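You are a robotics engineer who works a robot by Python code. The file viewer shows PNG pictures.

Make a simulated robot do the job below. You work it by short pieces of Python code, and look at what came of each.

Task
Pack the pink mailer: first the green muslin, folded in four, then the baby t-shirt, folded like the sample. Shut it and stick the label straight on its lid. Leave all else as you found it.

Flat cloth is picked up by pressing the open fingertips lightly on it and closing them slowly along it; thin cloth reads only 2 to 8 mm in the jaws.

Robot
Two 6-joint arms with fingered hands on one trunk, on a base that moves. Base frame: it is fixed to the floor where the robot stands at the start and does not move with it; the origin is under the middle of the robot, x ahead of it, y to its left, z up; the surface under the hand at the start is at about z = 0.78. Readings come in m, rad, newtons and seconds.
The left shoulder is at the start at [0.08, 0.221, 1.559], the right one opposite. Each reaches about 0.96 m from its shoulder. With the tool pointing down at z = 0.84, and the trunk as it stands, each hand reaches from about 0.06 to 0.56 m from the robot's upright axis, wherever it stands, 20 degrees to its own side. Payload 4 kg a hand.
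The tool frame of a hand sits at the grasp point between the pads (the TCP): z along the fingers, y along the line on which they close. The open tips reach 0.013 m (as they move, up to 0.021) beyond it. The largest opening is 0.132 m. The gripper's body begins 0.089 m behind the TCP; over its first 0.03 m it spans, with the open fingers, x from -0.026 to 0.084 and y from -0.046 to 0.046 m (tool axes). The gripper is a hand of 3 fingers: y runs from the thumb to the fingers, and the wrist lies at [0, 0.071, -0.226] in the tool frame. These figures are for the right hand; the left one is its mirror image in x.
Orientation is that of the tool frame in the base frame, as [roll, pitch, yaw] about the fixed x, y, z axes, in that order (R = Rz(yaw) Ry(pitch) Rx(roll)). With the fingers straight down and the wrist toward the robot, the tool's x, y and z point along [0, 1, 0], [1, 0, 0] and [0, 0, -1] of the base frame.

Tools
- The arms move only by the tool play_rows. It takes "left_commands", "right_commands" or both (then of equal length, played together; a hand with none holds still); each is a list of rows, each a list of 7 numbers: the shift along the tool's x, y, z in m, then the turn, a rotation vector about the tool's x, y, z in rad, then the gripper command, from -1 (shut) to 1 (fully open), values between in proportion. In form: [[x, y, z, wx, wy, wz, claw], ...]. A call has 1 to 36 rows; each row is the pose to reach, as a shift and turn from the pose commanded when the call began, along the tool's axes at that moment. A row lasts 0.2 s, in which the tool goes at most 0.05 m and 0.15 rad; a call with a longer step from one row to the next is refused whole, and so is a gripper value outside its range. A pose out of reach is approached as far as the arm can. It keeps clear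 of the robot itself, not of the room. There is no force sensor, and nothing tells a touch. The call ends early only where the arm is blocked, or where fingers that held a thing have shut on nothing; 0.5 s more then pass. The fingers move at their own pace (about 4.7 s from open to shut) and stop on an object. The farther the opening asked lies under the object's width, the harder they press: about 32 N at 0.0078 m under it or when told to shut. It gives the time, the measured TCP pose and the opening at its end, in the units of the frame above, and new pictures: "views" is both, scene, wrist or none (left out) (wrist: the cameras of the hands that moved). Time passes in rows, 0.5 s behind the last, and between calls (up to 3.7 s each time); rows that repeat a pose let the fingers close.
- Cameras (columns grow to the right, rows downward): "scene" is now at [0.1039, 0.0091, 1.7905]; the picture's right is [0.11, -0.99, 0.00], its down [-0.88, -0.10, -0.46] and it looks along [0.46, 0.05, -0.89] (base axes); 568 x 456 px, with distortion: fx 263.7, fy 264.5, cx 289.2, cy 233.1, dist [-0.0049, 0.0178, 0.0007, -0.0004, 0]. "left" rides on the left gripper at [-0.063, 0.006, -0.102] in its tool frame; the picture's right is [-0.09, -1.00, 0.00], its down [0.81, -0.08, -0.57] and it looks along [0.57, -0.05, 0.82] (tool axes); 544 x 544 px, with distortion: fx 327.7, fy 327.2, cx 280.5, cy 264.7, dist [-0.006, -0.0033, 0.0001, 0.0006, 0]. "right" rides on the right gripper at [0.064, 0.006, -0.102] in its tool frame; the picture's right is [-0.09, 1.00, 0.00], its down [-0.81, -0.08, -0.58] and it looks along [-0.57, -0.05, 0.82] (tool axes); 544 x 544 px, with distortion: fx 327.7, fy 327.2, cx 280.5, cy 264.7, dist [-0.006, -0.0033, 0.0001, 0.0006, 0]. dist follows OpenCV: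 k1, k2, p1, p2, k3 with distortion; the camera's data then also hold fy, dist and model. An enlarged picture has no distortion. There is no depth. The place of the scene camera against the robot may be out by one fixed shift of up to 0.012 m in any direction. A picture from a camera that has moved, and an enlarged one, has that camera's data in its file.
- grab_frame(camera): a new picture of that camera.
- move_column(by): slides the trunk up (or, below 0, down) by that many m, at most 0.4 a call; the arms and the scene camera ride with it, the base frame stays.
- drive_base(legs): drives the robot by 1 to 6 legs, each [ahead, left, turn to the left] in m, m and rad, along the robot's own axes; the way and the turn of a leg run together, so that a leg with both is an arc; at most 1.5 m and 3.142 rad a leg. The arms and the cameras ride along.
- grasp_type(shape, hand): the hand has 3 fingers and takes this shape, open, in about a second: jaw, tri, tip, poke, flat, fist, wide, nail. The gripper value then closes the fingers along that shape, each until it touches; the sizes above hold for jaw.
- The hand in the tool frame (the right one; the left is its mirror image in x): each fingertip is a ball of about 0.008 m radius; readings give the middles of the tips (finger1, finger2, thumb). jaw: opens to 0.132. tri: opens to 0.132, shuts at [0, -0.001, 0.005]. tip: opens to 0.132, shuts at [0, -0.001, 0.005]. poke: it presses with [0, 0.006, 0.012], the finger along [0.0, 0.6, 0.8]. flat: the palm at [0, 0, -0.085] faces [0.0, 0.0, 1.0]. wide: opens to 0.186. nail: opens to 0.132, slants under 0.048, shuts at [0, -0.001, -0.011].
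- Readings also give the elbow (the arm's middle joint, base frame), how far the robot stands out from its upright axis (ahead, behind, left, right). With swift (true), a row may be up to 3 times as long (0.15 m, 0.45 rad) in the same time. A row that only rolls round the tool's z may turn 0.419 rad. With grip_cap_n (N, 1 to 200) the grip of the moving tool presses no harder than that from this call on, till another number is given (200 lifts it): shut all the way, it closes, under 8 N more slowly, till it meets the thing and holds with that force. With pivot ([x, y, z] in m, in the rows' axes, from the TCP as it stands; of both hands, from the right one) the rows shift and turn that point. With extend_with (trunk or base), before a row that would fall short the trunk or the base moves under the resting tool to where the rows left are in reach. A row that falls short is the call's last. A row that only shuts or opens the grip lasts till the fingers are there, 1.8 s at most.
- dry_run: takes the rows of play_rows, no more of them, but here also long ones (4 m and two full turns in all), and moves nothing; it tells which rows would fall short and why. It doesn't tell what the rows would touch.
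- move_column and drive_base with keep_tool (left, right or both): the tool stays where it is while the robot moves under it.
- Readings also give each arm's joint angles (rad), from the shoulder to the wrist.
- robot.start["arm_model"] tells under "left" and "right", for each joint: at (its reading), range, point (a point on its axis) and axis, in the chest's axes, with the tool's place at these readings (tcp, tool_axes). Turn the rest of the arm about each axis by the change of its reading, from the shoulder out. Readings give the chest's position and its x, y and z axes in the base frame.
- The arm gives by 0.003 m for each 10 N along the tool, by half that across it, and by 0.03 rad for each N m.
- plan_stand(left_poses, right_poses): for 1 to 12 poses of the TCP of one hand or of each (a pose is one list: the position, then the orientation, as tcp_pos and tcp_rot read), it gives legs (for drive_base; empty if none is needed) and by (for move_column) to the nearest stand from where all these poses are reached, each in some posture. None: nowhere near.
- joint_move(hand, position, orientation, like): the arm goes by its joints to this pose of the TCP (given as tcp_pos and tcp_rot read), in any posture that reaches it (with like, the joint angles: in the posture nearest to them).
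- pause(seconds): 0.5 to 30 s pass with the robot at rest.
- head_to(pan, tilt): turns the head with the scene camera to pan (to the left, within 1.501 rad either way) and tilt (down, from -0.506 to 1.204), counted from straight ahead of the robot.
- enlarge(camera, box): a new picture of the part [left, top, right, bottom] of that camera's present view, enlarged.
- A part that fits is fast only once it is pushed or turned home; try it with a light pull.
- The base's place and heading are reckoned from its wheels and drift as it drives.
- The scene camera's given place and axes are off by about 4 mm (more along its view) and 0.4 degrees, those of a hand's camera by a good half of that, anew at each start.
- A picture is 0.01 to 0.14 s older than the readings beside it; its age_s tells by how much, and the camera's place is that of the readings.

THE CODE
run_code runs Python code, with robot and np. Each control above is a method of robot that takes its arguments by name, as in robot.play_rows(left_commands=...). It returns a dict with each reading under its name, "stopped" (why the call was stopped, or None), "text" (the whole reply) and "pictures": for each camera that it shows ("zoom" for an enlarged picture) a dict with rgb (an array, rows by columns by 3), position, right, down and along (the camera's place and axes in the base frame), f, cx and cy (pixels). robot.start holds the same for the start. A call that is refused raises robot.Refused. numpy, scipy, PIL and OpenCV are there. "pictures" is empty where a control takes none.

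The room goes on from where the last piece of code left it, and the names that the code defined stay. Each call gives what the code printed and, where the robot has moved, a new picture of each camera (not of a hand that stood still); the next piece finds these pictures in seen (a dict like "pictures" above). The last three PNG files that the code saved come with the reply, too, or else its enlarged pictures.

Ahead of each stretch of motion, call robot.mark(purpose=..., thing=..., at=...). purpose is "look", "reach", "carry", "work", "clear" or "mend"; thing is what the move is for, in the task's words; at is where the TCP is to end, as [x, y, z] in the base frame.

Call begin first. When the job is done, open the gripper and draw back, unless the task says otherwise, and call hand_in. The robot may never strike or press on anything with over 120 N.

Request:
begin()

```text
The code runs in /workdir/runs/start0.
clock: 0.0
left_tcp_pos: [0.3573, 0.5055, 0.8782]
left_tcp_rot: [-3.142, 0.0, 1.571]
left_opening: 0.1318
left_shape: jaw
left_fingertips: [[-0.0113, 0.0737, 0.0053], [0.0113, 0.0739, 0.005], [-0.0003, -0.0745, 0.0033]]
left_joint angles: [0.688, 0.213, 0.0, 1.189, -0.452, -1.939, -0.737]
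left_elbow: [0.17, 0.295, 1.2]
right_tcp_pos: [0.5184, -0.2587, 0.8782]
right_tcp_rot: [-3.14, 0.0, 1.571]
right_opening: 0.1318
right_shape: jaw
right_fingertips: [[0.0116, 0.0728, 0.0048], [-0.0119, 0.0742, 0.0055], [-0.0001, -0.0754, 0.0044]]
right_joint angles: [0.075, 0.422, 0.0, 0.881, -0.052, -1.998, -0.08]
right_elbow: [0.268, -0.235, 1.232]
trunk travel left (down, up): [-0.811, 0.029]
robot x, y, heading: [0.0008, -0.0012, 0.001]
stands out: [0.65, 0.29, 0.56, 0.3]
chest position: [0.0038, 0.0009, 1.5584]
chest axes: [[1.0, 0.0, -0.0024], [0.0, 1.0, -0.0006], [0.0024, 0.0006, 1.0]]
head pan, tilt: [0.115, 1.089]
at 0 s; pictures: scene, right, left
```

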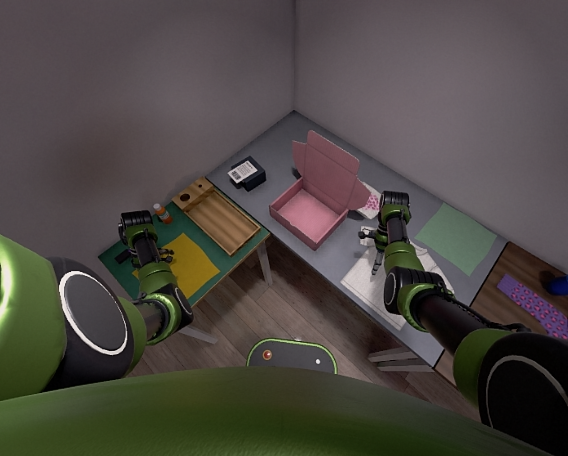

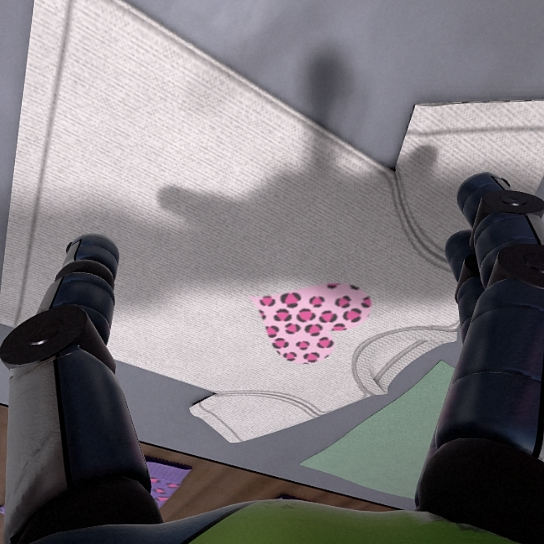

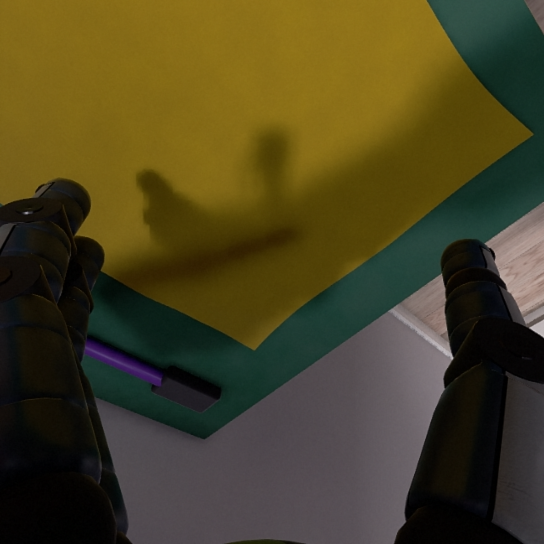

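```python
from PIL import Image
import json
print(robot.start.keys())
for k,v in robot.start.items():
    if k not in('pictures','text'): print(k,v)
print({k:{a:b for a,b in v.items() if a!='rgb'} for k,v in robot.start['pictures'].items()})
def zoom(cam,box,name):
    r=robot.enlarge(camera=cam,box=box)
    p=r['pictures']['zoom']
    Image.fromarray(p['rgb']).save(name)
    return p
z1=zoom('scene',[255,115,395,255],'z1.png')
z2=zoom('scene',[330,170,510,350],'z2.png')
z3=zoom('scene',[210,140,290,210],'z3.png')
print({a:b for a,b in z1.items() if a!='rgb'},z1['rgb'].shape)
```

```text
dict_keys(['stopped', 'text', 'clock', 'left_tcp_pos', 'left_tcp_rot', 'left_opening', 'left_shape', 'left_fingertips', 'left_joint angles', 'left_elbow', 'right_tcp_pos', 'right_tcp_rot', 'right_opening', 'right_shape', 'right_fingertips', 'right_joint angles', 'right_elbow', 'trunk travel left (down, up)', 'robot x, y, heading', 'stands out', 'chest position', 'chest axes', 'head pan, tilt', 'pictures', 'arm_model'])
stopped None
clock 0.0
left_tcp_pos [0.3573, 0.5055, 0.8782]
left_tcp_rot [-3.142, 0.0, 1.571]
left_opening 0.1318
left_shape jaw
left_fingertips [[-0.0113, 0.0737, 0.0053], [0.0113, 0.0739, 0.005], [-0.0003, -0.0745, 0.0033]]
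left_joint angles [0.688, 0.213, 0.0, 1.189, -0.452, -1.939, -0.737]
left_elbow [0.17, 0.295, 1.2]
right_tcp_pos [0.5184, -0.2587, 0.8782]
right_tcp_rot [-3.14, 0.0, 1.571]
right_opening 0.1318
right_shape jaw
right_fingertips [[0.0116, 0.0728, 0.0048], [-0.0119, 0.0742, 0.0055], [-0.0001, -0.0754, 0.0044]]
right_joint angles [0.075, 0.422, 0.0, 0.881, -0.052, -1.998, -0.08]
right_elbow [0.268, -0.235, 1.232]
trunk travel left (down, up) [-0.811, 0.029]
robot x, y, heading [0.0008, -0.0012, 0.001]
stands out [0.65, 0.29, 0.56, 0.3]
chest position [0.0038, 0.0009, 1.5584]
chest axes [[1.0, 0.0, -0.0024], [0.0, 1.0, -0.0006], [0.0024, 0.0006, 1.0]]
head pan, tilt [0.115, 1.089]
arm_model {'left': {'at': [0.68836, 0.21345, 0.0, 1.18839, -0.45204, -1.93836, -0.73583], 'range': [[-1.8675, 1.8675], [-1.15192, 2.16421], [0.0, 0.0], [0.03491, 2.56563], [-2.86234, 2.86234], [-2.00713, 2.00713], [-3.00197, 3.00197]], 'point': [[0.076, 0.2199, 0.1041], [0.0762, 0.22, 0.0004], [0.0949, 0.2352, -0.1094], [0.1671, 0.2942, -0.3577], [0.2456, 0.3587, -0.4133], [0.4228, 0.5043, -0.4519], [0.378, 0.5044, -0.5057]], 'axis': [[-0.0024, -0.0006, 1.0], [0.6352, -0.7723, 0.0011], [0.0, 0.0, 0.0], [0.6352, -0.7723, 0.0011], [-0.7618, -0.6263, 0.1659], [0.5158, -0.7412, -0.4297], [0.6396, -0.0006, 0.7687]], 'slides': [False, False, False, False, False, False, False], 'tcp': [0.353, 0.5045, -0.6778], 'tool_axes': [[0.0003, 1.0, 0.0005], [1.0, -0.0003, 0.0042], [0.0042, 0.0005, -1.0]]}, 'right': {'at': [0.07557, 0.42272, 0.0, 0.88069, -0.05288, -1.99875, -0.07959], 'range': [[-1.8675, 1.8675], [-1.15192, 2.16421], [0.0, 0.0], [0.03491, 2.56563], [-2.86234, 2.86234], [-2.00713, 2.00713], [-3.00197, 3.00197]], 'point': [[0.076, -0.2218, 0.1038], [0.0762, -0.2217, 0.0002], [0.1225, -0.2251, -0.1023],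 [0.2649, -0.2358, -0.3258], [0.3603, -0.2429, -0.3911], [0.5842, -0.2598, -0.452], [0.5393, -0.2598, -0.5057]], 'axis': [[0.0024, 0.0006, -1.0], [-0.0755, -0.9971, -0.0007], [0.0, 0.0, 0.0], [-0.0755, -0.9971, -0.0007], [0.9624, -0.0727, -0.2619], [-0.0616, -0.9968, 0.0503], [-0.6403, 0.0008, -0.7681]], 'slides': [False, False, False, False, False, False, False], 'tcp': [0.5142, -0.2597, -0.6778], 'tool_axes': [[0.0005, 1.0, 0.0007], [1.0, -0.0005, 0.0033], [0.0033, 0.0006, -1.0]]}}
{'scene': {'position': array([0.1039, 0.0091, 1.7905]), 'right': array([ 1.147e-01, -9.934e-01,  3.000e-04]), 'down': array([-0.8814, -0.1019, -0.4613]), 'along': array([ 0.4583,  0.0526, -0.8872]), 'f': 263.7, 'cx': 289.2, 'cy': 233.1, 'fy': 264.5, 'dist': array([-0.0049,  0.0178,  0.0007, -0.0004,  0.    ]), 'model': 'radial', 'age_s': 0.048}, 'right': {'position': array([ 0.525 , -0.195 ,  0.9802]), 'right': array([ 9.956e-01, -9.350e-02,  1.000e-04]), 'down': array([-0.0765, -0.8142,  0.5754]), 'along': array([-0.0538, -0.5729, -0.8178]), 'f': 327.7, 'cx': 280.5, 'cy': 264.7, 'fy': 327.2, 'dist': array([-0.006 , -0.0033,  0.0001,  0.0006,  0.    ]), 'model': 'radial', 'age_s': 0.041}, 'left': {'position': array([0.3621, 0.4429, 0.98  ]), 'right': array([-9.957e-01, -9.200e-02, -8.000e-04]), 'down': array([-0.0757,  0.8149,  0.5746]), 'along': array([-0.0522,  0.5723, -0.8184]), 'f': 327.7, 'cx': 280.5, 'cy': 264.7, 'fy': 327.2, 'dist': array([-0.006 , -0.0033,  0.0001,  0.0006,  0.    ]), 'model': 'radial', 'age_s': 0.03}}
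{'position': array([0.1039, 0.0091, 1.7905]), 'right': array([ 1.147e-01, -9.934e-01,  3.000e-04]), 'down': array([-0.8814, -0.1019, -0.4613]), 'along': array([ 0.4583,  0.0526, -0.8872]), 'f': 855.1, 'cx': 167.7, 'cy': 382.2, 'age_s': 0.048} (453, 568, 3)
at 0 s; pictures: z1.png, z2.png, z3.png
```

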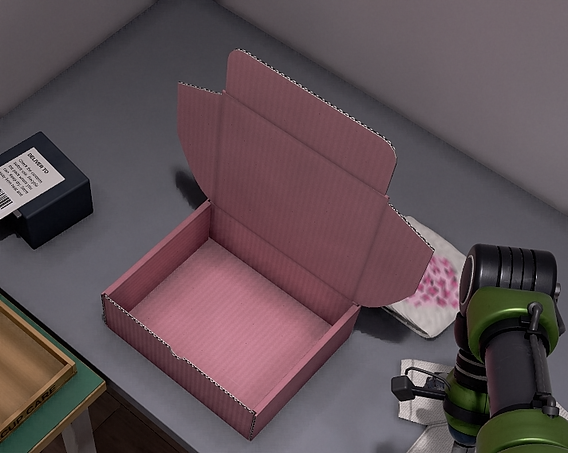

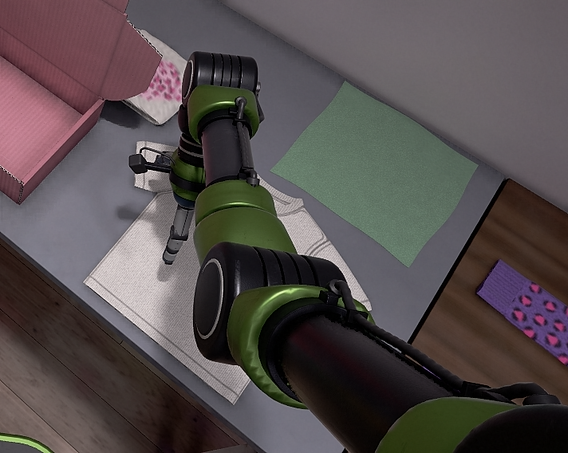

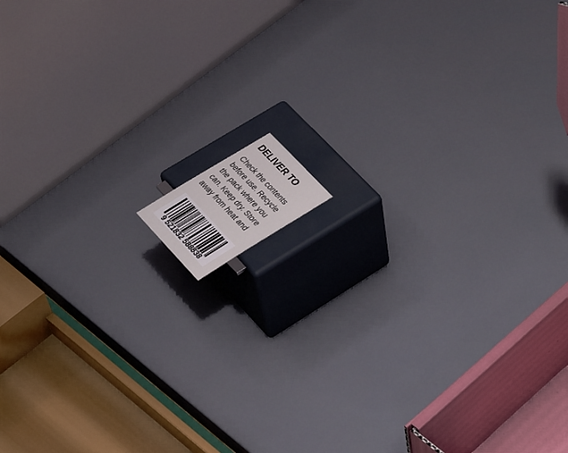

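```python
import cv2
from scipy.spatial.transform import Rotation as Rot
np.set_printoptions(precision=4,suppress=True,linewidth=150)
def ray(p,u,v):
    f=p['f'];fy=p.get('fy',f)
    if 'dist' in p and p['dist'] is not None:
        K=np.array([[f,0,p['cx']],[0,fy,p['cy']],[0,0,1]])
        x,y=cv2.undistortPoints(np.array([[[u,v]]],float),K,np.array(p['dist'],float))[0,0]
    else:
        x,y=(u-p['cx'])/f,(v-p['cy'])/fy
    d=np.array(p['along'])+x*np.array(p['right'])+y*np.array(p['down'])
    return np.array(p['position'],float),d/np.linalg.norm(d)
def hit(p,u,v,z=0.78):
    o,d=ray(p,u,v);return o+d*(z-o[2])/d[2]
def proj(p,P):
    P=np.atleast_2d(P)-np.array(p['position'])
    c=np.stack([P@p['right'],P@p['down'],P@p['along']],1)
    f=p['f'];fy=p.get('fy',f)
    K=np.array([[f,0,p['cx']],[0,fy,p['cy']],[0,0,1]])
    dist=np.array(p['dist'],float) if 'dist' in p else np.zeros(5)
    return cv2.projectPoints(c,np.zeros(3),np.zeros(3),K,dist)[0][:,0]
def tri(obs):
    A=np.zeros((3,3));b=np.zeros(3)
    rs=[ray(*o) for o in obs]
    for o,d in rs:
        M=np.eye(3)-np.outer(d,d);A+=M;b+=M@o
    P=np.linalg.solve(A,b)
    return P,[np.linalg.norm(np.cross(P-o,d)) for o,d in rs]
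S0=robot.start['pictures']['scene'];R0=robot.start['pictures']['right']
for n,uv in dict(a=(345,82),b=(478,164),c=(409,266),d=(271,169),sh1=(84,282),sh2=(235,404),tb=(505,179),tb2=(410,343)).items(): print(n,hit(z2,*uv))
for n,uv in dict(fl=(104,322),fr=(251,440),br=(354,330)).items(): print(n,hit(z1,*uv))
print('tri muslin corner',tri([(z2,409,266),(R0,300,465)]),tri([(z2,271,169),(R0,445,360)]))
z4=zoom('scene',[345,175,395,225],'z4.png')
z5=zoom('scene',[200,100,568,400],'z5.png')
```

```text
a [ 0.8645 -0.6188  0.78  ]
b [ 0.7188 -0.8182  0.78  ]
c [ 0.5191 -0.6655  0.78  ]
d [ 0.6686 -0.4666  0.78  ]
sh1 [ 0.434  -0.1562  0.78  ]
sh2 [ 0.2781 -0.3763  0.78  ]
tb [ 0.6947 -0.8565  0.78  ]
tb2 [ 0.3958 -0.6433  0.78  ]
fl [0.709  0.1673 0.78  ]
fr [ 0.5549 -0.0471  0.78  ]
br [ 0.7357 -0.1763  0.78  ]
tri muslin corner (array([ 0.5118, -0.66  ,  0.7833]), [np.float64(0.005690532636519825), np.float64(0.005690532636519923)]) (array([ 0.6653, -0.4683,  0.775 ]), [np.float64(0.005329947912486504), np.float64(0.005329947912486524)])
at 0 s; pictures: z4.png, z5.png
```

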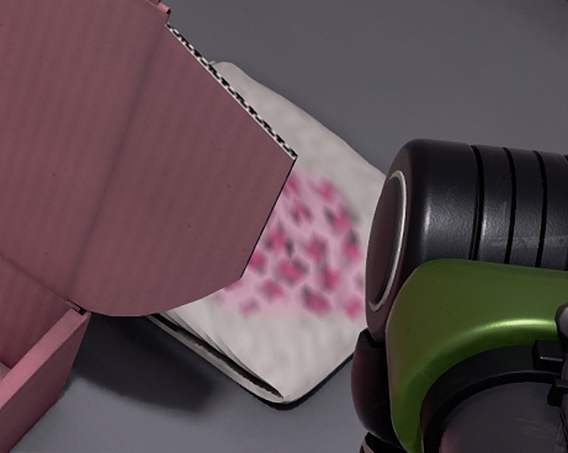

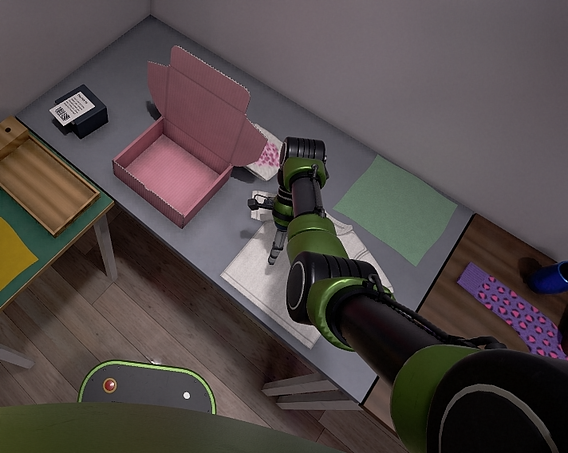

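```python
TH=-0.616
def set_table(th):
    global TH,U,V,RT
    TH=th;U=np.array([np.cos(th),np.sin(th),0]);V=np.array([-np.sin(th),np.cos(th),0]);RT=np.stack([U,V,[0,0,1]],1)
set_table(TH)
def W(p): return RT@np.array(p,float)
def T(P): return np.array(P,float)@RT
def ortho(ps,u0,u1,v0,v1,z=0.78,res=0.001,name=None,grid=0.05):
    us=np.arange(u1,u0,-res);vs=np.arange(v1,v0,-res)
    UU,VV=np.meshgrid(us,vs,indexing='ij')
    P=UU[...,None]*U+VV[...,None]*V+np.array([0,0,z])
    out=np.zeros(UU.shape+(3,),np.uint8)
    if isinstance(ps,dict): ps=[ps]
    for p in ps:
        Q=P.reshape(-1,3)-p['position']
        c=np.stack([Q@p['right'],Q@p['down'],Q@p['along']],1)
        x=c[:,0]/c[:,2];y=c[:,1]/c[:,2]
        if 'dist' in p:
            k1,k2,p1,p2,k3=p['dist'];r2=x*x+y*y;s=1+k1*r2+k2*r2*r2
            x,y=x*s+2*p1*x*y+p2*(r2+2*x*x),y*s+p1*(r2+2*y*y)+2*p2*x*y
        mx=(x*p['f']+p['cx']).reshape(UU.shape).astype(np.float32);my=(y*p.get('fy',p['f'])+p['cy']).reshape(UU.shape).astype(np.float32)
        h,w=p['rgb'].shape[:2]
        ok=(mx>=0)&(mx<w-1)&(my>=0)&(my<h-1)&(c[:,2].reshape(UU.shape)>0)
        im=cv2.remap(np.ascontiguousarray(p['rgb']),mx,my,cv2.INTER_LINEAR)
        out[ok]=im[ok]
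    if grid:
        ov=out.copy()
        for g in np.arange(np.ceil(u0/grid)*grid,u1,grid):
            r=int(round((u1-g)/res));cv2.line(ov,(0,r),(out.shape[1],r),(255,255,0),1);cv2.putText(out,'%.2f'%g,(2,r-2),0,0.35,(0,255,255),1);cv2.putText(ov,'%.2f'%g,(2,r-2),0,0.35,(0,255,255),1)
        for g in np.arange(np.ceil(v0/grid)*grid,v1,grid):
            c_=int(round((v1-g)/res));cv2.line(ov,(c_,0),(c_,out.shape[0]),(255,255,0),1);cv2.putText(out,'%.2f'%g,(c_+2,10),0,0.35,(0,255,255),1);cv2.putText(ov,'%.2f'%g,(c_+2,10),0,0.35,(0,255,255),1)
        out=cv2.addWeighted(out,0.75,ov,0.25,0)
    if name: Image.fromarray(out).save(name)
    return out
ortho([S0,z5,z2,z1,z3],-0.3,1.15,-0.7,1.1,res=0.0016,name='o.png',grid=0.1);
ortho([R0],0.35,0.95,-0.35,0.35,res=0.0008,name='o2.png');
```

```text
at 0 s; pictures: o.png, o2.png
```

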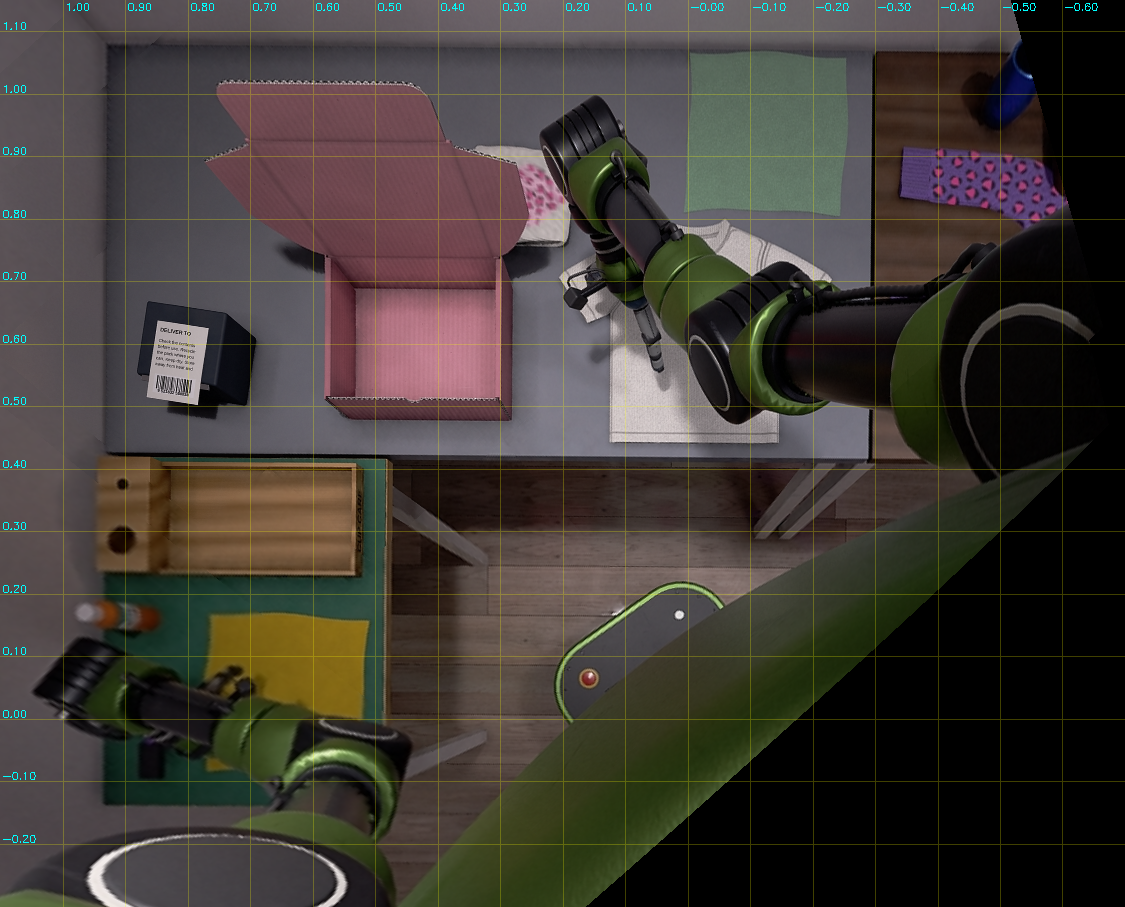

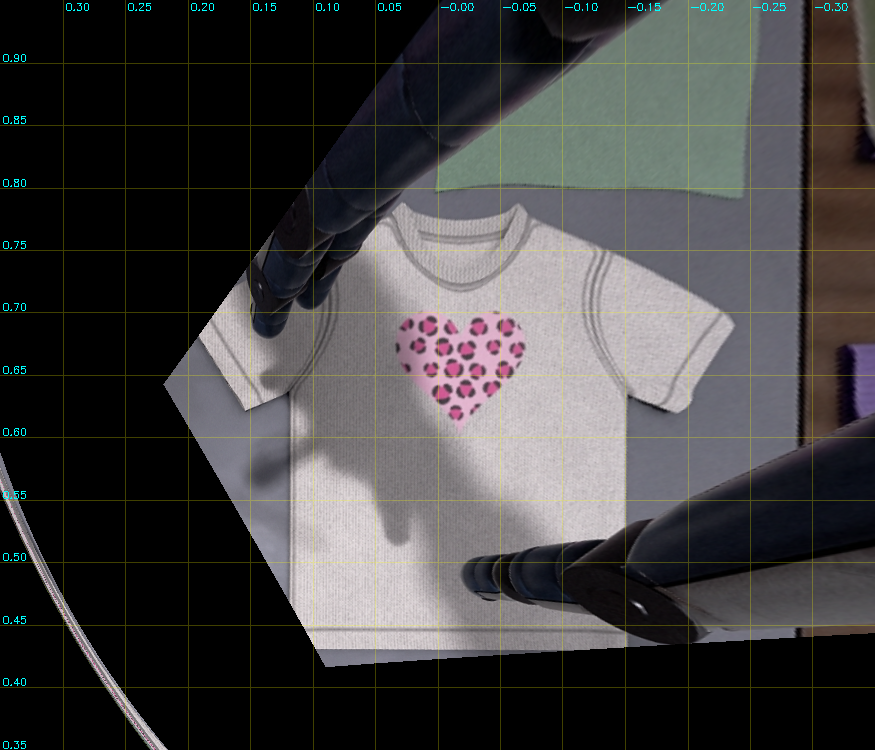

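```python
from scipy.optimize import least_squares
AM=robot.start['arm_model']
def fk(hand,q):
    m=AM[hand];R=np.eye(3);t=np.zeros(3);pts=[]
    for i in range(7):
        p=np.array(m['point'][i]);pts.append(R@p+t)
        a=np.array(m['axis'][i])
        if np.linalg.norm(a)<0.5: continue
        Ri=Rot.from_rotvec(a/np.linalg.norm(a)*(q[i]-m['at'][i])).as_matrix()
        t=t+R@(p-Ri@p);R=R@Ri
    A=np.array(m['tool_axes']).T
    return R@np.array(m['tcp'])+t,R@A,np.array(pts)
IDX=[0,1,3,4,5,6]
def ik(hand,p,R,q0):
    rg=np.array(AM[hand]['range'])[IDX]
    def full(x):
        q=np.zeros(7);q[IDX]=x;return q
    def f(x):
        pp,RR,_=fk(hand,full(x))
        return np.r_[pp-p,0.2*Rot.from_matrix(R.T@RR).as_rotvec()]
    x0=np.clip(np.array(q0)[IDX],rg[:,0]+1e-3,rg[:,1]-1e-3)
    s=least_squares(f,x0,bounds=(rg[:,0],rg[:,1]),xtol=1e-7,ftol=1e-7,max_nfev=60)
    return full(s.x),np.linalg.norm(s.fun)
def Rdown(yaw):
    # tool y along table direction 'yaw' (0 = into the table, + = left), z down ; base frame
    return Rot.from_euler('xyz',[np.pi,0,np.pi/2+TH+yaw]).as_matrix()
def rpy(R): return list(Rot.from_matrix(R).as_euler('xyz'))
print(Rdown(-TH))
for yl,yr in [(0,0),(-np.pi/2,np.pi/2),(np.pi/2,-np.pi/2),(-2.4,2.4),(2.4,-2.4)]:
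    L=[list(W([u,-0.03,0.795]))+rpy(Rdown(yl)) for u in (1.03,0.83)]
    Rr=[list(W([u,-0.22,0.795]))+rpy(Rdown(yr)) for u in (1.03,0.83)]
    r=robot.plan_stand(left_poses=L,right_poses=Rr)
    print(yl,yr,r['text'])
```

```text
[[ 0.  1.  0.]
 [ 1. -0. -0.]
 [ 0.  0. -1.]]
0 0 legs: None
by: None
-1.5707963267948966 1.5707963267948966 legs: None
by: None
1.5707963267948966 -1.5707963267948966 legs: None
by: None
-2.4 2.4 legs: None
by: None
2.4 -2.4 legs: [[0.3, -0.15, 0.0], [0.0, 0.0, -0.524]]
by: -0.3
at 0 s; pictures: scene
```

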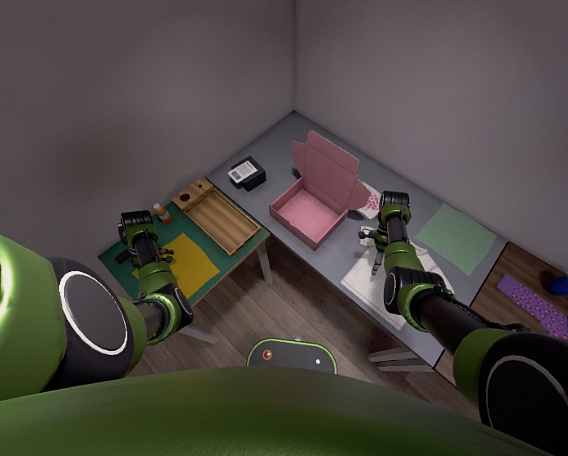

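```python
import time
rng=np.random.default_rng(0)
def ik_multi(hand,p,R,n=12,q0=None):
    rg=np.array(AM[hand]['range']);sols=[]
    for k in range(n):
        qi=q0 if (k==0 and q0 is not None) else rng.uniform(rg[:,0],rg[:,1])*0.8
        q,e=ik(hand,p,R,qi)
        if e<5e-4 and not any(np.abs(q-s).max()<0.05 for s in sols): sols.append(q)
    return sols
def Rloc(yaw,tx=0,ty=0):
    return Rot.from_euler('xyz',[np.pi,0,np.pi/2+yaw]).as_matrix()@Rot.from_rotvec([tx,ty,0]).as_matrix()
t=time.time()
for H in (1.26,1.15):
  for yaw in (0,np.pi/2,-np.pi/2,2.4,-2.4,np.pi):
    out=[]
    for x in (0.45,0.55,0.65,0.7,0.75,0.8,0.85):
        s=ik_multi('right',np.array([x,-0.12,0.795-H]),Rloc(yaw),n=6)
        out.append(len(s))
        if s: last=s
    print(H,round(yaw,2),out,np.round(last,2).tolist())
print(time.time()-t)
for u in (0.8,0.9,1.0,1.05):
    r=robot.plan_stand(right_poses=[list(W([u,-0.22,0.795]))+rpy(Rdown(0))]);print(u,r['text'].replace('\n',' '))
```

```text
Traceback (most recent call last):
  File "code5", line 21, in <module>
    print(H,round(yaw,2),out,np.round(last,2).tolist())
                                      ^^^^
NameError: name 'last' is not defined
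at 0 s; pictures: none, as the robot has not moved
```

```python
t=time.time()
for H in (1.5,1.4,1.3,1.2):
  for yaw in (0,0.8,-0.8,np.pi/2,-np.pi/2,2.4,-2.4,np.pi):
    out=[];last=None
    for x in (0.25,0.35,0.45,0.55,0.65,0.7,0.75,0.8):
        s=ik_multi('right',np.array([x,-0.12,0.795-H]),Rloc(yaw),n=4,q0=None if last is None else last[0])
        out.append(len(s))
        if s: last=s
    print(H,round(yaw,2),out,None if last is None else np.round(last,2).tolist())
print(time.time()-t)
for u in (0.8,0.9,1.0,1.05):
    r=robot.plan_stand(right_poses=[list(W([u,-0.22,0.795]))+rpy(Rdown(0))]);print(u,r['text'].replace('\n',' '))
```

```text
1.5 0 [0, 0, 1, 0, 0, 0, 0, 0] [[-0.23, 0.27, 0.0, 1.03, 0.16, -1.98, 0.24]]
1.5 0.8 [0, 0, 2, 0, 0, 0, 0, 0] [[-0.35, 0.25, 0.0, 1.06, 2.83, 1.94, 2.67], [-0.35, 0.25, 0.0, 1.06, -0.31, -1.94, -0.47]]
1.5 -0.8 [2, 2, 1, 1, 0, 0, 0, 0] [[-0.1, 0.57, 0.0, 0.54, 0.53, -1.59, 0.78]]
1.5 1.57 [1, 1, 2, 2, 0, 0, 0, 0] [[-0.35, 0.45, 0.0, 0.74, 2.49, 1.5, 2.07], [-0.35, 0.45, 0.0, 0.74, -0.65, -1.5, -1.07]]
1.5 -1.57 [1, 1, 2, 2, 0, 0, 0, 0] [[-0.06, 0.33, 0.0, 0.93, -2.41, 1.3, -1.72], [-0.07, 0.33, 0.0, 0.93, 0.73, -1.3, 1.42]]
1.5 2.4 [1, 1, 2, 2, 0, 0, 0, 0] [[-0.34, 0.24, 0.0, 1.07, -0.71, -1.06, -1.78], [-0.34, 0.24, 0.0, 1.07, 2.43, 1.06, 1.36]]
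1.5 -2.4 [1, 1, 2, 2, 1, 0, 0, 0] [[-0.1, 0.56, 0.0, 0.55, 0.69, -0.65, 2.04]]
1.5 3.14 [1, 2, 2, 1, 1, 0, 0, 0] [[-0.2, 0.5, 0.0, 0.67, -0.27, -0.5, -2.75]]
1.4 0 [0, 0, 0, 0, 0, 0, 0, 0] None
1.4 0.8 [0, 0, 0, 0, 0, 0, 0, 0] None
1.4 -0.8 [1, 0, 0, 2, 0, 0, 0, 0] [[-0.1, 0.41, 0.0, 1.12, -2.57, 1.95, -2.14], [-0.1, 0.41, 0.0, 1.12, 0.57, -1.95, 1.0]]
1.4 1.57 [0, 2, 2, 2, 1, 0, 0, 0] [[-0.29, 0.73, 0.0, 0.58, 2.48, 1.55, 1.96]]
1.4 -1.57 [2, 2, 2, 2, 2, 0, 0, 0] [[-0.05, 0.6, 0.0, 0.81, 0.71, -1.42, 1.51], [-0.05, 0.6, 0.0, 0.81, -2.43, 1.42, -1.63]]
1.4 2.4 [2, 2, 2, 1, 2, 2, 0, 0] [[-0.26, 0.68, 0.0, 0.67, -0.68, -1.04, -1.88], [-0.26, 0.68, 0.0, 0.67, 2.46, 1.04, 1.26]]
1.4 -2.4 [1, 2, 1, 2, 2, 1, 0, 0] [[-0.09, 0.59, 0.0, 0.82, -2.62, 0.89, -0.87]]
1.4 3.14 [2, 1, 1, 1, 1, 1, 2, 0] [[-0.17, 0.86, 0.0, 0.33, -0.22, -0.51, -2.82], [-0.17, 0.97, 0.0, 0.09, 2.85, 0.39, 0.4]]
1.3 0 [0, 0, 0, 0, 0, 0, 0, 0] None
1.3 0.8 [0, 0, 0, 0, 0, 0, 0, 0] None
1.3 -0.8 [0, 0, 0, 0, 0, 0, 0, 0] None
1.3 1.57 [0, 0, 0, 0, 2, 2, 0, 0] [[-0.27, 0.86, 0.0, 0.64, 2.47, 1.68, 1.83], [-0.27, 0.86, 0.0, 0.63, -0.67, -1.68, -1.31]]
1.3 -1.57 [1, 2, 2, 2, 2, 2, 0, 0] [[-0.05, 0.74, 0.0, 0.85, 0.7, -1.56, 1.63], [-0.05, 0.74, 0.0, 0.85, -2.44, 1.56, -1.52]]
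1.3 2.4 [2, 2, 2, 2, 2, 2, 2, 0] [[-0.24, 0.81, 0.0, 0.72, -0.62, -1.17, -2.03], [-0.24, 0.81, 0.0, 0.72, 2.53, 1.18, 1.12]]
1.3 -2.4 [1, 2, 2, 2, 2, 2, 2, 0] [[-0.09, 0.74, 0.0, 0.86, 0.47, -1.06, 2.37], [-0.09, 0.74, 0.0, 0.86, -2.68, 1.06, -0.77]]
1.3 3.14 [1, 1, 1, 1, 1, 1, 1, 1] [[-0.15, 0.98, 0.0, 0.4, -0.15, -0.7, -2.9]]
1.2 0 [0, 0, 0, 0, 0, 0, 0, 0] None
1.2 0.8 [0, 0, 0, 0, 0, 0, 0, 0] None
1.2 -0.8 [0, 0, 0, 0, 0, 0, 0, 0] None
1.2 1.57 [0, 0, 0, 0, 0, 2, 2, 0] [[-0.25, 1.13, 0.0, 0.39, -0.68, -1.69, -1.34], [-0.25, 1.13, 0.0, 0.39, 2.46, 1.69, 1.79]]
1.2 -1.57 [0, 0, 0, 2, 2, 2, 1, 0] [[-0.05, 0.97, 0.0, 0.72, 0.7, -1.63, 1.68]]
1.2 2.4 [0, 1, 2, 1, 1, 2, 1, 1] [[-0.22, 1.05, 0.0, 0.54, -0.6, -1.22, -2.08]]
1.2 -2.4 [0, 1, 1, 2, 1, 2, 2, 1] [[-0.08, 0.96, 0.0, 0.73, 0.45, -1.15, 2.41]]
1.2 3.14 [0, 1, 1, 1, 1, 1, 1, 1] [[-0.15, 0.9, 0.0, 0.85, -0.11, -1.06, -2.97]]
43.03556180000305
0.8 legs: None by: None
0.9 legs: [[0.375, -0.075, 0.0]] by: -0.1
1.0 legs: None by: None
1.05 legs: None by: None
at 0 s; pictures: scene
```

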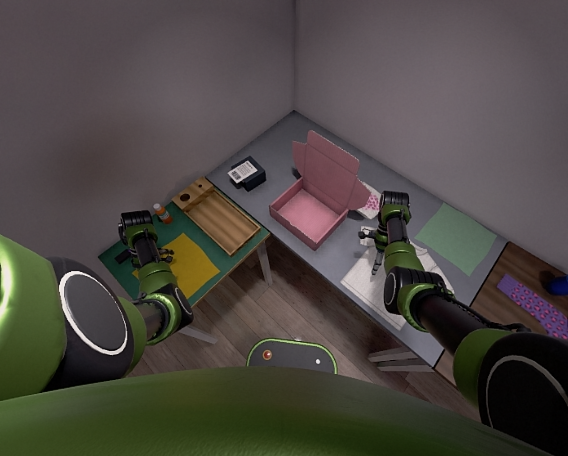

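```python
from scipy.spatial.transform import Slerp
ST={'last':robot.start}
CMD={}
def meas(h,r=None):
    r=r or ST['last']
    return np.array(r[h+'_tcp_pos'],float),Rot.from_euler('xyz',r[h+'_tcp_rot']).as_matrix()
def sync(hs=('left','right')):
    for h in hs:
        p,R=meas(h);CMD[h]=[p,R,CMD[h][2] if h in CMD else 1.0]
sync()
def G(opening): return float(np.clip(opening/0.132*2-1,-1,1))
def yawof(R):
    y=T(R[:,1]);return np.arctan2(y[1],y[0])
def interp(start,keys):
    """keys: (pos,R,grip,n) ; None keeps the value"""
    out=[];p0,R0_,g0=start
    for p,R,g,n in keys:
        p=p0 if p is None else np.array(p,float);R=R0_ if R is None else R;g=g0 if g is None else g
        rv=Rot.from_matrix(R0_.T@R).as_rotvec()
        for i in range(1,n+1):
            s=i/n
            out.append((p0+(p-p0)*s,R0_@Rot.from_rotvec(rv*s).as_matrix(),g0+(g-g0)*s))
        p0,R0_,g0=p,R,g
    return out
def torows(start,path):
    p0,R0_,_=start
    return [[float(x) for x in np.r_[R0_.T@(p-p0),Rot.from_matrix(R0_.T@R).as_rotvec(),np.clip(g,-1,1)]] for p,R,g in path]
def steps(start,path):
    P=[start]+list(path)
    return max(np.linalg.norm(a[0]-b[0]) for a,b in zip(P,P[1:])),max(Rot.from_matrix(a[1].T@b[1]).magnitude() for a,b in zip(P,P[1:]))
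def chest(r=None):
    r=r or ST['last'];return np.array(r['chest position']),np.array(r['chest axes']).T
def simq(h,path,ch=None,q0=None,every=1,show=True):
    c,A=ch or chest();q=np.array(ST['last'][h+'_joint angles']) if q0 is None else q0;res=[]
    for i,(p,R,g) in enumerate(path):
        q,e=ik(h,A.T@(p-c),A.T@R,q);pts=fk(h,q)[2]@A.T+c;res.append((q,e,pts))
        if show and (i%every==every-1 or i==len(path)-1 or e>1e-3): print(h[0],i,np.round(q[IDX],2),'err %.4f'%e,'elb',np.round(T(pts[3]),2),'wr',np.round(T(pts[5]),2))
    return res
def state(r=None):
    r=r or ST['last']
    print('t',r['clock'],'stopped',r.get('stopped'),'base',r['robot x, y, heading'],'chestz',r['chest position'][2])
    for h in('left','right'):
        p,R=meas(h,r);print(h,'T',T(p),'err',T(p-CMD[h][0]),'rerr %.3f'%Rot.from_matrix(R.T@CMD[h][1]).magnitude(),'yaw %.2f'%yawof(R),'z',np.round(T(R[:,2]),2),'open',r[h+'_opening'],'q',np.round(np.array(r[h+'_joint angles'])[IDX],2))
def tips(h,r=None):
    r=r or ST['last'];p,R=meas(h,r);return np.array([T(p+R@np.array(t)) for t in r[h+'_fingertips']])
def play(L=None,R=None,dry=False,quiet=False,**kw):
    paths={}
    if L is not None: paths['left']=L
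    if R is not None: paths['right']=R
    n=max(len(p) for p in paths.values())
    for h in paths: paths[h]=list(paths[h])+[paths[h][-1]]*(n-len(paths[h]))
    if dry:
        for h in paths: print(h,n,'steps',np.round(steps(CMD[h],paths[h]),3))
        r=robot.dry_run(**{h+'_commands':torows(CMD[h],paths[h])[:36] for h in paths});print(r['text']);return r
    for a in range(0,n,36):
        args={h+'_commands':torows(CMD[h],paths[h][a:a+36]) for h in paths}
        r=robot.play_rows(**args,**kw);ST['last']=r
        for h in paths: CMD[h]=list(paths[h][min(a+36,n)-1])
        if r['stopped']:
            print('STOPPED',r['text']);break
    if not quiet: state(r)
    return r
def K(h,*keys): return interp(CMD[h],keys)
pL=K('left',([0.40,0.36,1.0],Rloc(-1.6),None,12))
pR=K('right',([0.50,-0.27,0.90],Rloc(-0.55),None,4),([0.46,-0.28,1.0],Rloc(-1.6),None,8))
simq('left',pL,every=3);simq('right',pR,every=3)
play(pL,pR,dry=True);
```

```text
l 2 [ 0.56  0.1   1.42 -0.59 -1.91 -1.05] err 0.0000 elb [-0.03  0.3   1.19] wr [0.1  0.61 1.13]
l 5 [ 0.43  0.    1.62 -0.68 -1.83 -1.34] err 0.0000 elb [-0.04  0.26  1.18] wr [0.13 0.56 1.16]
l 8 [ 0.32 -0.08  1.8  -0.71 -1.72 -1.63] err 0.0000 elb [-0.06  0.23  1.18] wr [0.15 0.51 1.2 ]
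l 11 [ 0.21 -0.14  1.95 -0.67 -1.6  -1.91] err 0.0000 elb [-0.07  0.21  1.18] wr [0.16 0.47 1.23]
r 0 [ 0.1   0.42  0.9   0.03 -2.01  0.04] err 0.0032 elb [ 0.36 -0.04  1.23] wr [0.63 0.12 1.11]
r 1 [ 0.12  0.4   0.93  0.11 -2.01  0.16] err 0.0086 elb [ 0.35 -0.05  1.23] wr [0.64 0.1  1.11]
r 2 [ 0.15  0.36  1.    0.19 -2.01  0.29] err 0.0121 elb [ 0.34 -0.06  1.22] wr [0.63 0.09 1.11]
r 3 [ 0.17  0.32  1.07  0.27 -2.01  0.43] err 0.0134 elb [ 0.33 -0.07  1.21] wr [0.63 0.07 1.12]
r 4 [ 0.19  0.27  1.18  0.35 -2.01  0.57] err 0.0175 elb [ 0.32 -0.08  1.21] wr [0.62 0.06 1.13]
r 5 [ 0.21  0.22  1.28  0.42 -2.01  0.71] err 0.0185 elb [ 0.3  -0.09  1.2 ] wr [0.62 0.05 1.14]
r 6 [ 0.23  0.19  1.38  0.49 -2.01  0.85] err 0.0170 elb [ 0.29 -0.09  1.2 ] wr [0.61 0.03 1.16]
r 7 [ 0.25  0.16  1.46  0.55 -2.01  0.98] err 0.0135 elb [ 0.28 -0.1   1.19] wr [0.6  0.02 1.17]
r 8 [ 0.28  0.13  1.53  0.61 -2.01  1.11] err 0.0082 elb [ 0.28 -0.1   1.19] wr [0.6  0.01 1.19]
r 9 [ 0.3   0.11  1.6   0.66 -2.01  1.24] err 0.0017 elb [ 0.27 -0.11  1.19] wr [ 0.6 -0.   1.2]
r 11 [ 0.33  0.05  1.74  0.72 -1.94  1.49] err 0.0000 elb [ 0.25 -0.12  1.19] wr [ 0.58 -0.02  1.23]
left 12 steps [0.016 0.133]
right 12 steps [0.014 0.138]
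right hand would fall short: row 1, 2, 3, 4, 5, 6, 7, 8, 9, 10, 11, 12 (row 1: joint 5 at its end (1 is at the shoulder); short by 0.004 m and 0.052 rad; another posture of the arm reaches the last pose; with extend_with the robot looks for a place from which the rows are in reach)
left fingertips at the last pose, as now bent (base frame): [[0.385, 0.286, 0.996], [0.409, 0.285, 0.996], [0.401, 0.434, 0.997]]
right fingertips at the last pose, as now bent (base frame): [[0.469, -0.355, 0.996], [0.445, -0.354, 0.996], [0.461, -0.205, 0.997]]
at 0 s; pictures: scene
```

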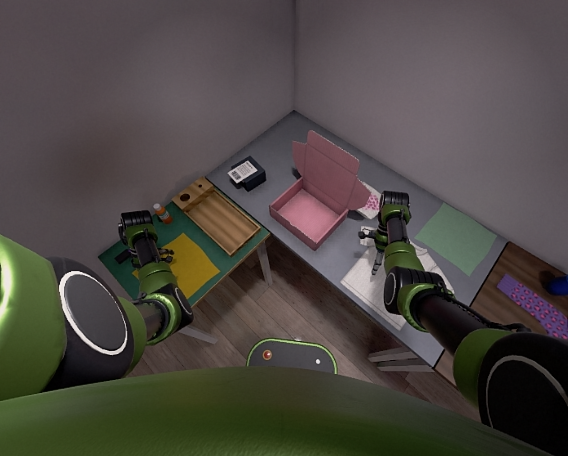

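```python
def jpath(h,p,R,g,n,q1=None,ch=None,start=None,q0=None):
    c,A=ch or chest();q0=np.array(ST['last'][h+'_joint angles']) if q0 is None else q0
    s0=start or CMD[h]
    qa,e0=ik(h,A.T@(s0[0]-c),A.T@s0[1],q0)
    qb,e=ik(h,A.T@(np.array(p)-c),A.T@R,qa if q1 is None else q1)
    print(h,'jpath',np.round(qb[IDX],2),'err %.4f'%e)
    g=s0[2] if g is None else g
    out=[]
    for i in range(1,n+1):
        s=i/n;pp,RR,_=fk(h,qa+(qb-qa)*s);out.append((A@pp+c,Rot.from_matrix(A@RR).as_matrix(),s0[2]+(g-s0[2])*s))
    out[-1]=(np.array(p,float),R,g)
    return out
pR=jpath('right',[0.46,-0.28,1.0],Rloc(-1.6),None,12)
print([np.round(p[0],3).tolist() for p in pR])
r=play(pL,pR,dry=True)
if 'fall short' not in r['text']:
    robot.mark(purpose='reach',thing='green muslin',at=[0.46,-0.28,1.0])
    r=play(pL,pR)
```

```text
right jpath [ 0.33  0.05  1.74  0.72 -1.94  1.49] err 0.0000
[[0.523, -0.265, 0.883], [0.526, -0.272, 0.888], [0.527, -0.278, 0.895], [0.526, -0.283, 0.904], [0.522, -0.288, 0.913], [0.517, -0.291, 0.922], [0.511, -0.294, 0.933], [0.503, -0.294, 0.945], [0.494, -0.293, 0.957], [0.483, -0.29, 0.97], [0.472, -0.286, 0.985], [0.46, -0.28, 1.0]]
left 12 steps [0.016 0.133]
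right 12 steps [0.02  0.149]
every row is in reach
left fingertips at the last pose, as now bent (base frame): [[0.385, 0.286, 0.996], [0.409, 0.285, 0.996], [0.401, 0.434, 0.997]]
right fingertips at the last pose, as now bent (base frame): [[0.469, -0.355, 0.996], [0.445, -0.354, 0.996], [0.461, -0.205, 0.997]]
t 3.6 stopped None base [0.0008, -0.0012, 0.001] chestz 1.5584
left T [0.1176 0.5236 1.0011] err [-0.0009 -0.0014  0.0011] rerr 0.004 yaw -0.98 z [-0.  0. -1.] open 0.1318 q [ 0.21 -0.15  1.96 -0.68 -1.61 -1.91]
right T [0.5366 0.0363 1.0008] err [-0.0007 -0.001   0.0008] rerr 0.002 yaw -0.98 z [ 0. -0. -1.] open 0.1318 q [ 0.33  0.05  1.76  0.72 -1.94  1.49]
at 4 s; pictures: scene, right, left
```

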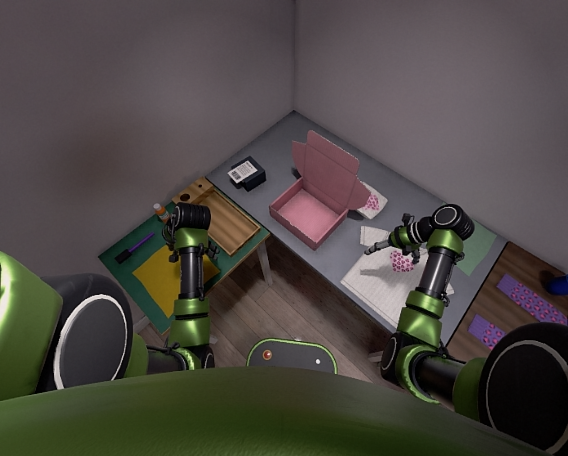

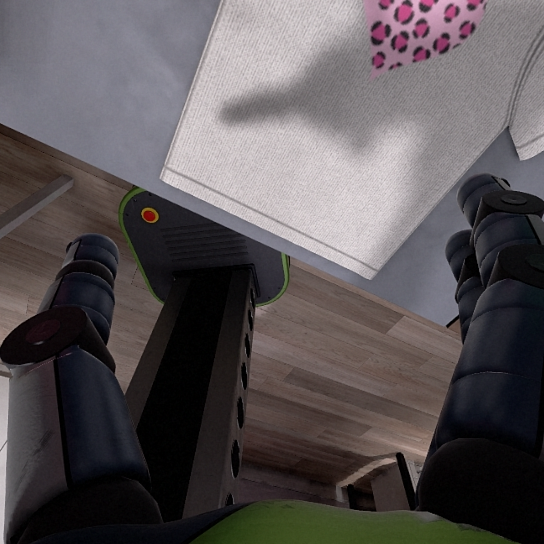

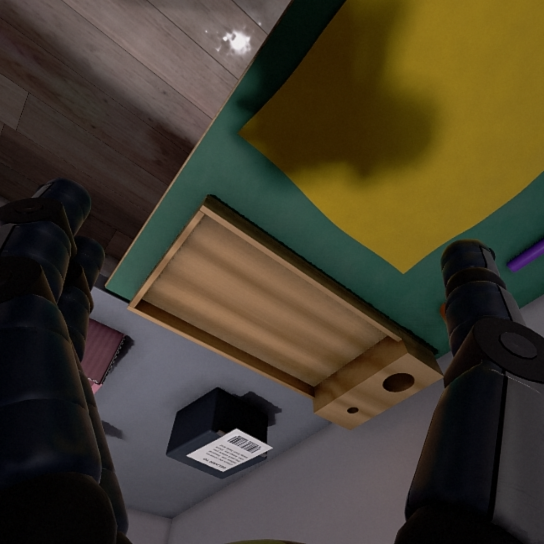

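```python
S1,R1,L1=seen['scene'],seen['right'],seen['left']
b,e=tri([(S1,267,355),(R1,150,215)]);print('button',b,e)
for uv in [(172,275),(250,265),(258,306),(289,262),(160,302),(120,215)]: print(uv,hit(R1,*uv,z=b[2]-0.02))
for uv in [(247,360),(338,368),(292,338),(260,341),(325,343)]: print(uv,hit(S1,*uv,z=b[2]-0.02))
print('shirt corners',T(hit(R1,160,177)),T(hit(R1,372,279)))
print('tri',[ (T(a),b_) for a,b_ in [tri([(R1,160,177),(z2,84,282)]),tri([(R1,372,279),(z2,235,404)])]])
zs=zoom('scene',[350,175,400,225],'zs.png')
ortho([zs],0.70,0.96,0.14,0.42,z=0.795,res=0.0004,name='o2.png');
zl=zoom('left',[160,380,290,490],'zl.png')
```

```text
button [0.1597 0.1286 0.2696] [np.float64(0.004808401194506935), np.float64(0.004808401194507006)]
(172, 275) [-0.0691  0.1385  0.2496]
(250, 265) [-0.0608 -0.1204  0.2496]
(258, 306) [-0.2369 -0.1176  0.2496]
(289, 262) [-0.0643 -0.2448  0.2496]
(160, 302) [-0.1773  0.216   0.2496]
(120, 215) [0.1586 0.2206 0.2496]
(247, 360) [0.1281 0.2349 0.2496]
(338, 368) [ 0.1455 -0.2425  0.2496]
(292, 338) [0.2623 0.0112 0.2496]
(260, 341) [0.2274 0.1823 0.2496]
(325, 343) [ 0.2577 -0.1691  0.2496]
shirt corners [0.4318 0.1186 0.78  ] [ 0.4287 -0.151   0.78  ]
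tri [(array([0.439 , 0.1194, 0.794 ]), [np.float64(0.003089014531350177), np.float64(0.0030890145313501637)]), (array([ 0.4375, -0.1416,  0.7965]), [np.float64(0.001585308720724708), np.float64(0.001585308720724901)])]
at 4 s; pictures: zs.png, o2.png, zl.png
```

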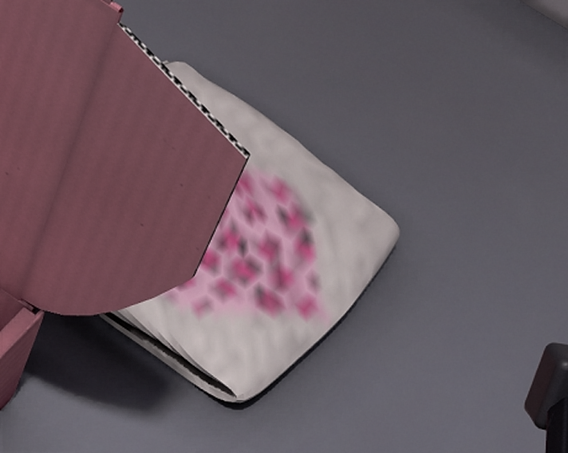

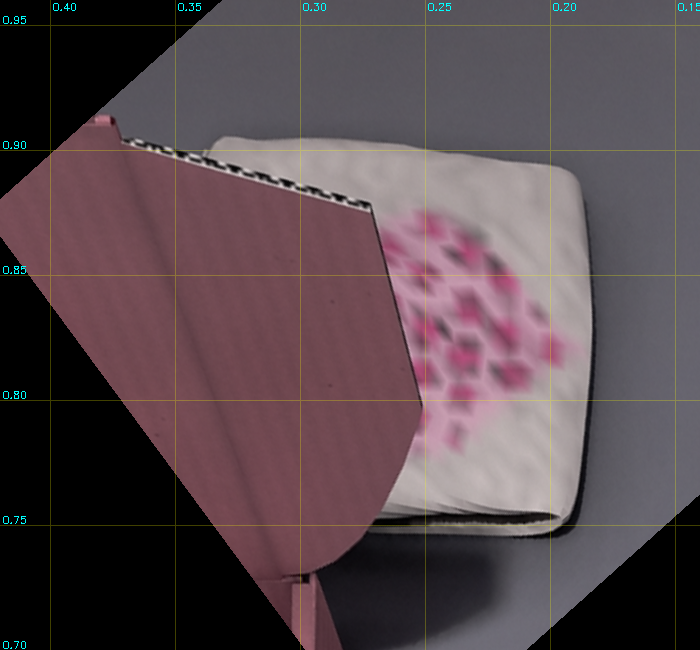

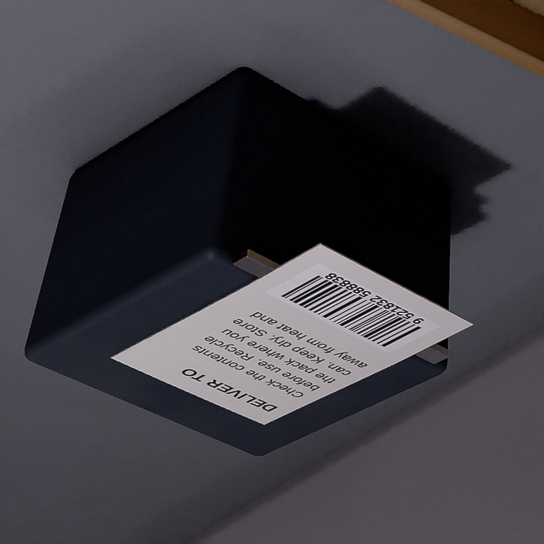

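```python
zz=zoom('scene',[340,320,460,400],'zz.png')
zh=zoom('scene',[375,235,425,285],'zh.png')
print('leg foot',T(hit(S0,369,355,0)),T(hit(S0,372,363,0)))
def stand(u,v,H,head=0):
    A=Rot.from_euler('z',TH+head).as_matrix();return W([u,v,H]),A
for H in (1.45,1.40):
  ch=stand(0.30,0.06,H)
  print('H',H)
  for h,v,yw in(('left',-0.02,-np.pi),('right',-0.225,-3.0)):
    q0=np.array([-0.5,0.3,0,1.3,0,-0.8,-2.6]) if h=='left' else np.array([0.1,0.3,0,1.3,0,-0.8,2.9])
    simq(h,[(W([u,v,z]),Rdown(yw),0) for u,z in((0.75,1.0),(0.82,0.795),(0.72,0.85),(0.83,0.92),(0.94,0.80))],ch=ch,q0=q0)
```

```text
leg foot [ 0.4729 -0.2424  0.    ] [ 0.4482 -0.2808  0.    ]
H 1.45
l 0 [-0.78  0.19  1.89 -0.47 -1.55 -2.48] err 0.0000 elb [0.45 0.2  1.09] wr [ 0.68 -0.02  1.23]
l 1 [-0.68  0.29  1.15 -0.52 -0.93 -2.26] err 0.0000 elb [0.49 0.19 1.1 ] wr [ 0.75 -0.02  1.02]
l 2 [-0.83  0.06  1.61 -0.53 -1.21 -2.23] err 0.0000 elb [0.42 0.23 1.08] wr [ 0.65 -0.02  1.08]
l 3 [-0.67  0.29  1.51 -0.43 -1.25 -2.46] err 0.0000 elb [0.49 0.19 1.1 ] wr [ 0.76 -0.02  1.15]
l 4 [-0.55  0.73  0.43 -0.6  -0.63 -2.2 ] err 0.0000 elb [0.61 0.14 1.2 ] wr [ 0.87 -0.02  1.03]
r 0 [ 0.24 -0.09  2.23  0.24 -1.48  2.82] err 0.0000 elb [ 0.38 -0.16  1.07] wr [ 0.68 -0.23  1.23]
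r 1 [ 0.19  0.01  1.51  0.28 -0.87  2.7 ] err 0.0000 elb [ 0.42 -0.17  1.08] wr [ 0.75 -0.23  1.02]
r 2 [ 0.26 -0.26  1.94  0.3  -1.04  2.67] err 0.0000 elb [ 0.32 -0.15  1.08] wr [ 0.65 -0.23  1.08]
r 3 [ 0.19  0.04  1.84  0.22 -1.22  2.81] err 0.0000 elb [ 0.43 -0.17  1.08] wr [ 0.76 -0.23  1.15]
r 4 [ 0.15  0.35  1.07  0.27 -0.77  2.72] err 0.0000 elb [ 0.54 -0.19  1.11] wr [ 0.87 -0.23  1.03]
H 1.4
l 0 [-0.78  0.26  1.97 -0.47 -1.68 -2.54] err 0.0000 elb [0.47 0.19 1.05] wr [ 0.68 -0.02  1.23]
l 1 [-0.68  0.27  1.33 -0.48 -1.07 -2.35] err 0.0000 elb [0.48 0.2  1.05] wr [ 0.75 -0.02  1.02]
l 2 [-0.83  0.07  1.75 -0.51 -1.34 -2.31] err 0.0000 elb [0.42 0.23 1.03] wr [ 0.65 -0.02  1.08]
l 3 [-0.67  0.32  1.62 -0.41 -1.38 -2.51] err 0.0000 elb [0.5  0.19 1.06] wr [ 0.76 -0.02  1.15]
l 4 [-0.55  0.6   0.82 -0.46 -0.86 -2.39] err 0.0000 elb [0.59 0.15 1.11] wr [ 0.87 -0.02  1.03]
r 0 [ 0.24 -0.01  2.32  0.24 -1.64  2.86] err 0.0000 elb [ 0.41 -0.17  1.02] wr [ 0.68 -0.23  1.23]
r 1 [ 0.19 -0.01  1.67  0.25 -1.01  2.74] err 0.0000 elb [ 0.41 -0.17  1.03] wr [ 0.75 -0.23  1.02]
r 2 [ 0.26 -0.26  2.07  0.28 -1.18  2.72] err 0.0000 elb [ 0.32 -0.15  1.03] wr [ 0.65 -0.23  1.08]
r 3 [ 0.19  0.08  1.95  0.21 -1.36  2.84] err 0.0000 elb [ 0.44 -0.17  1.03] wr [ 0.76 -0.23  1.15]
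r 4 [ 0.15  0.33  1.26  0.23 -0.92  2.78] err 0.0000 elb [ 0.53 -0.18  1.06] wr [ 0.87 -0.23  1.03]
at 4 s; pictures: zz.png, zh.png
```

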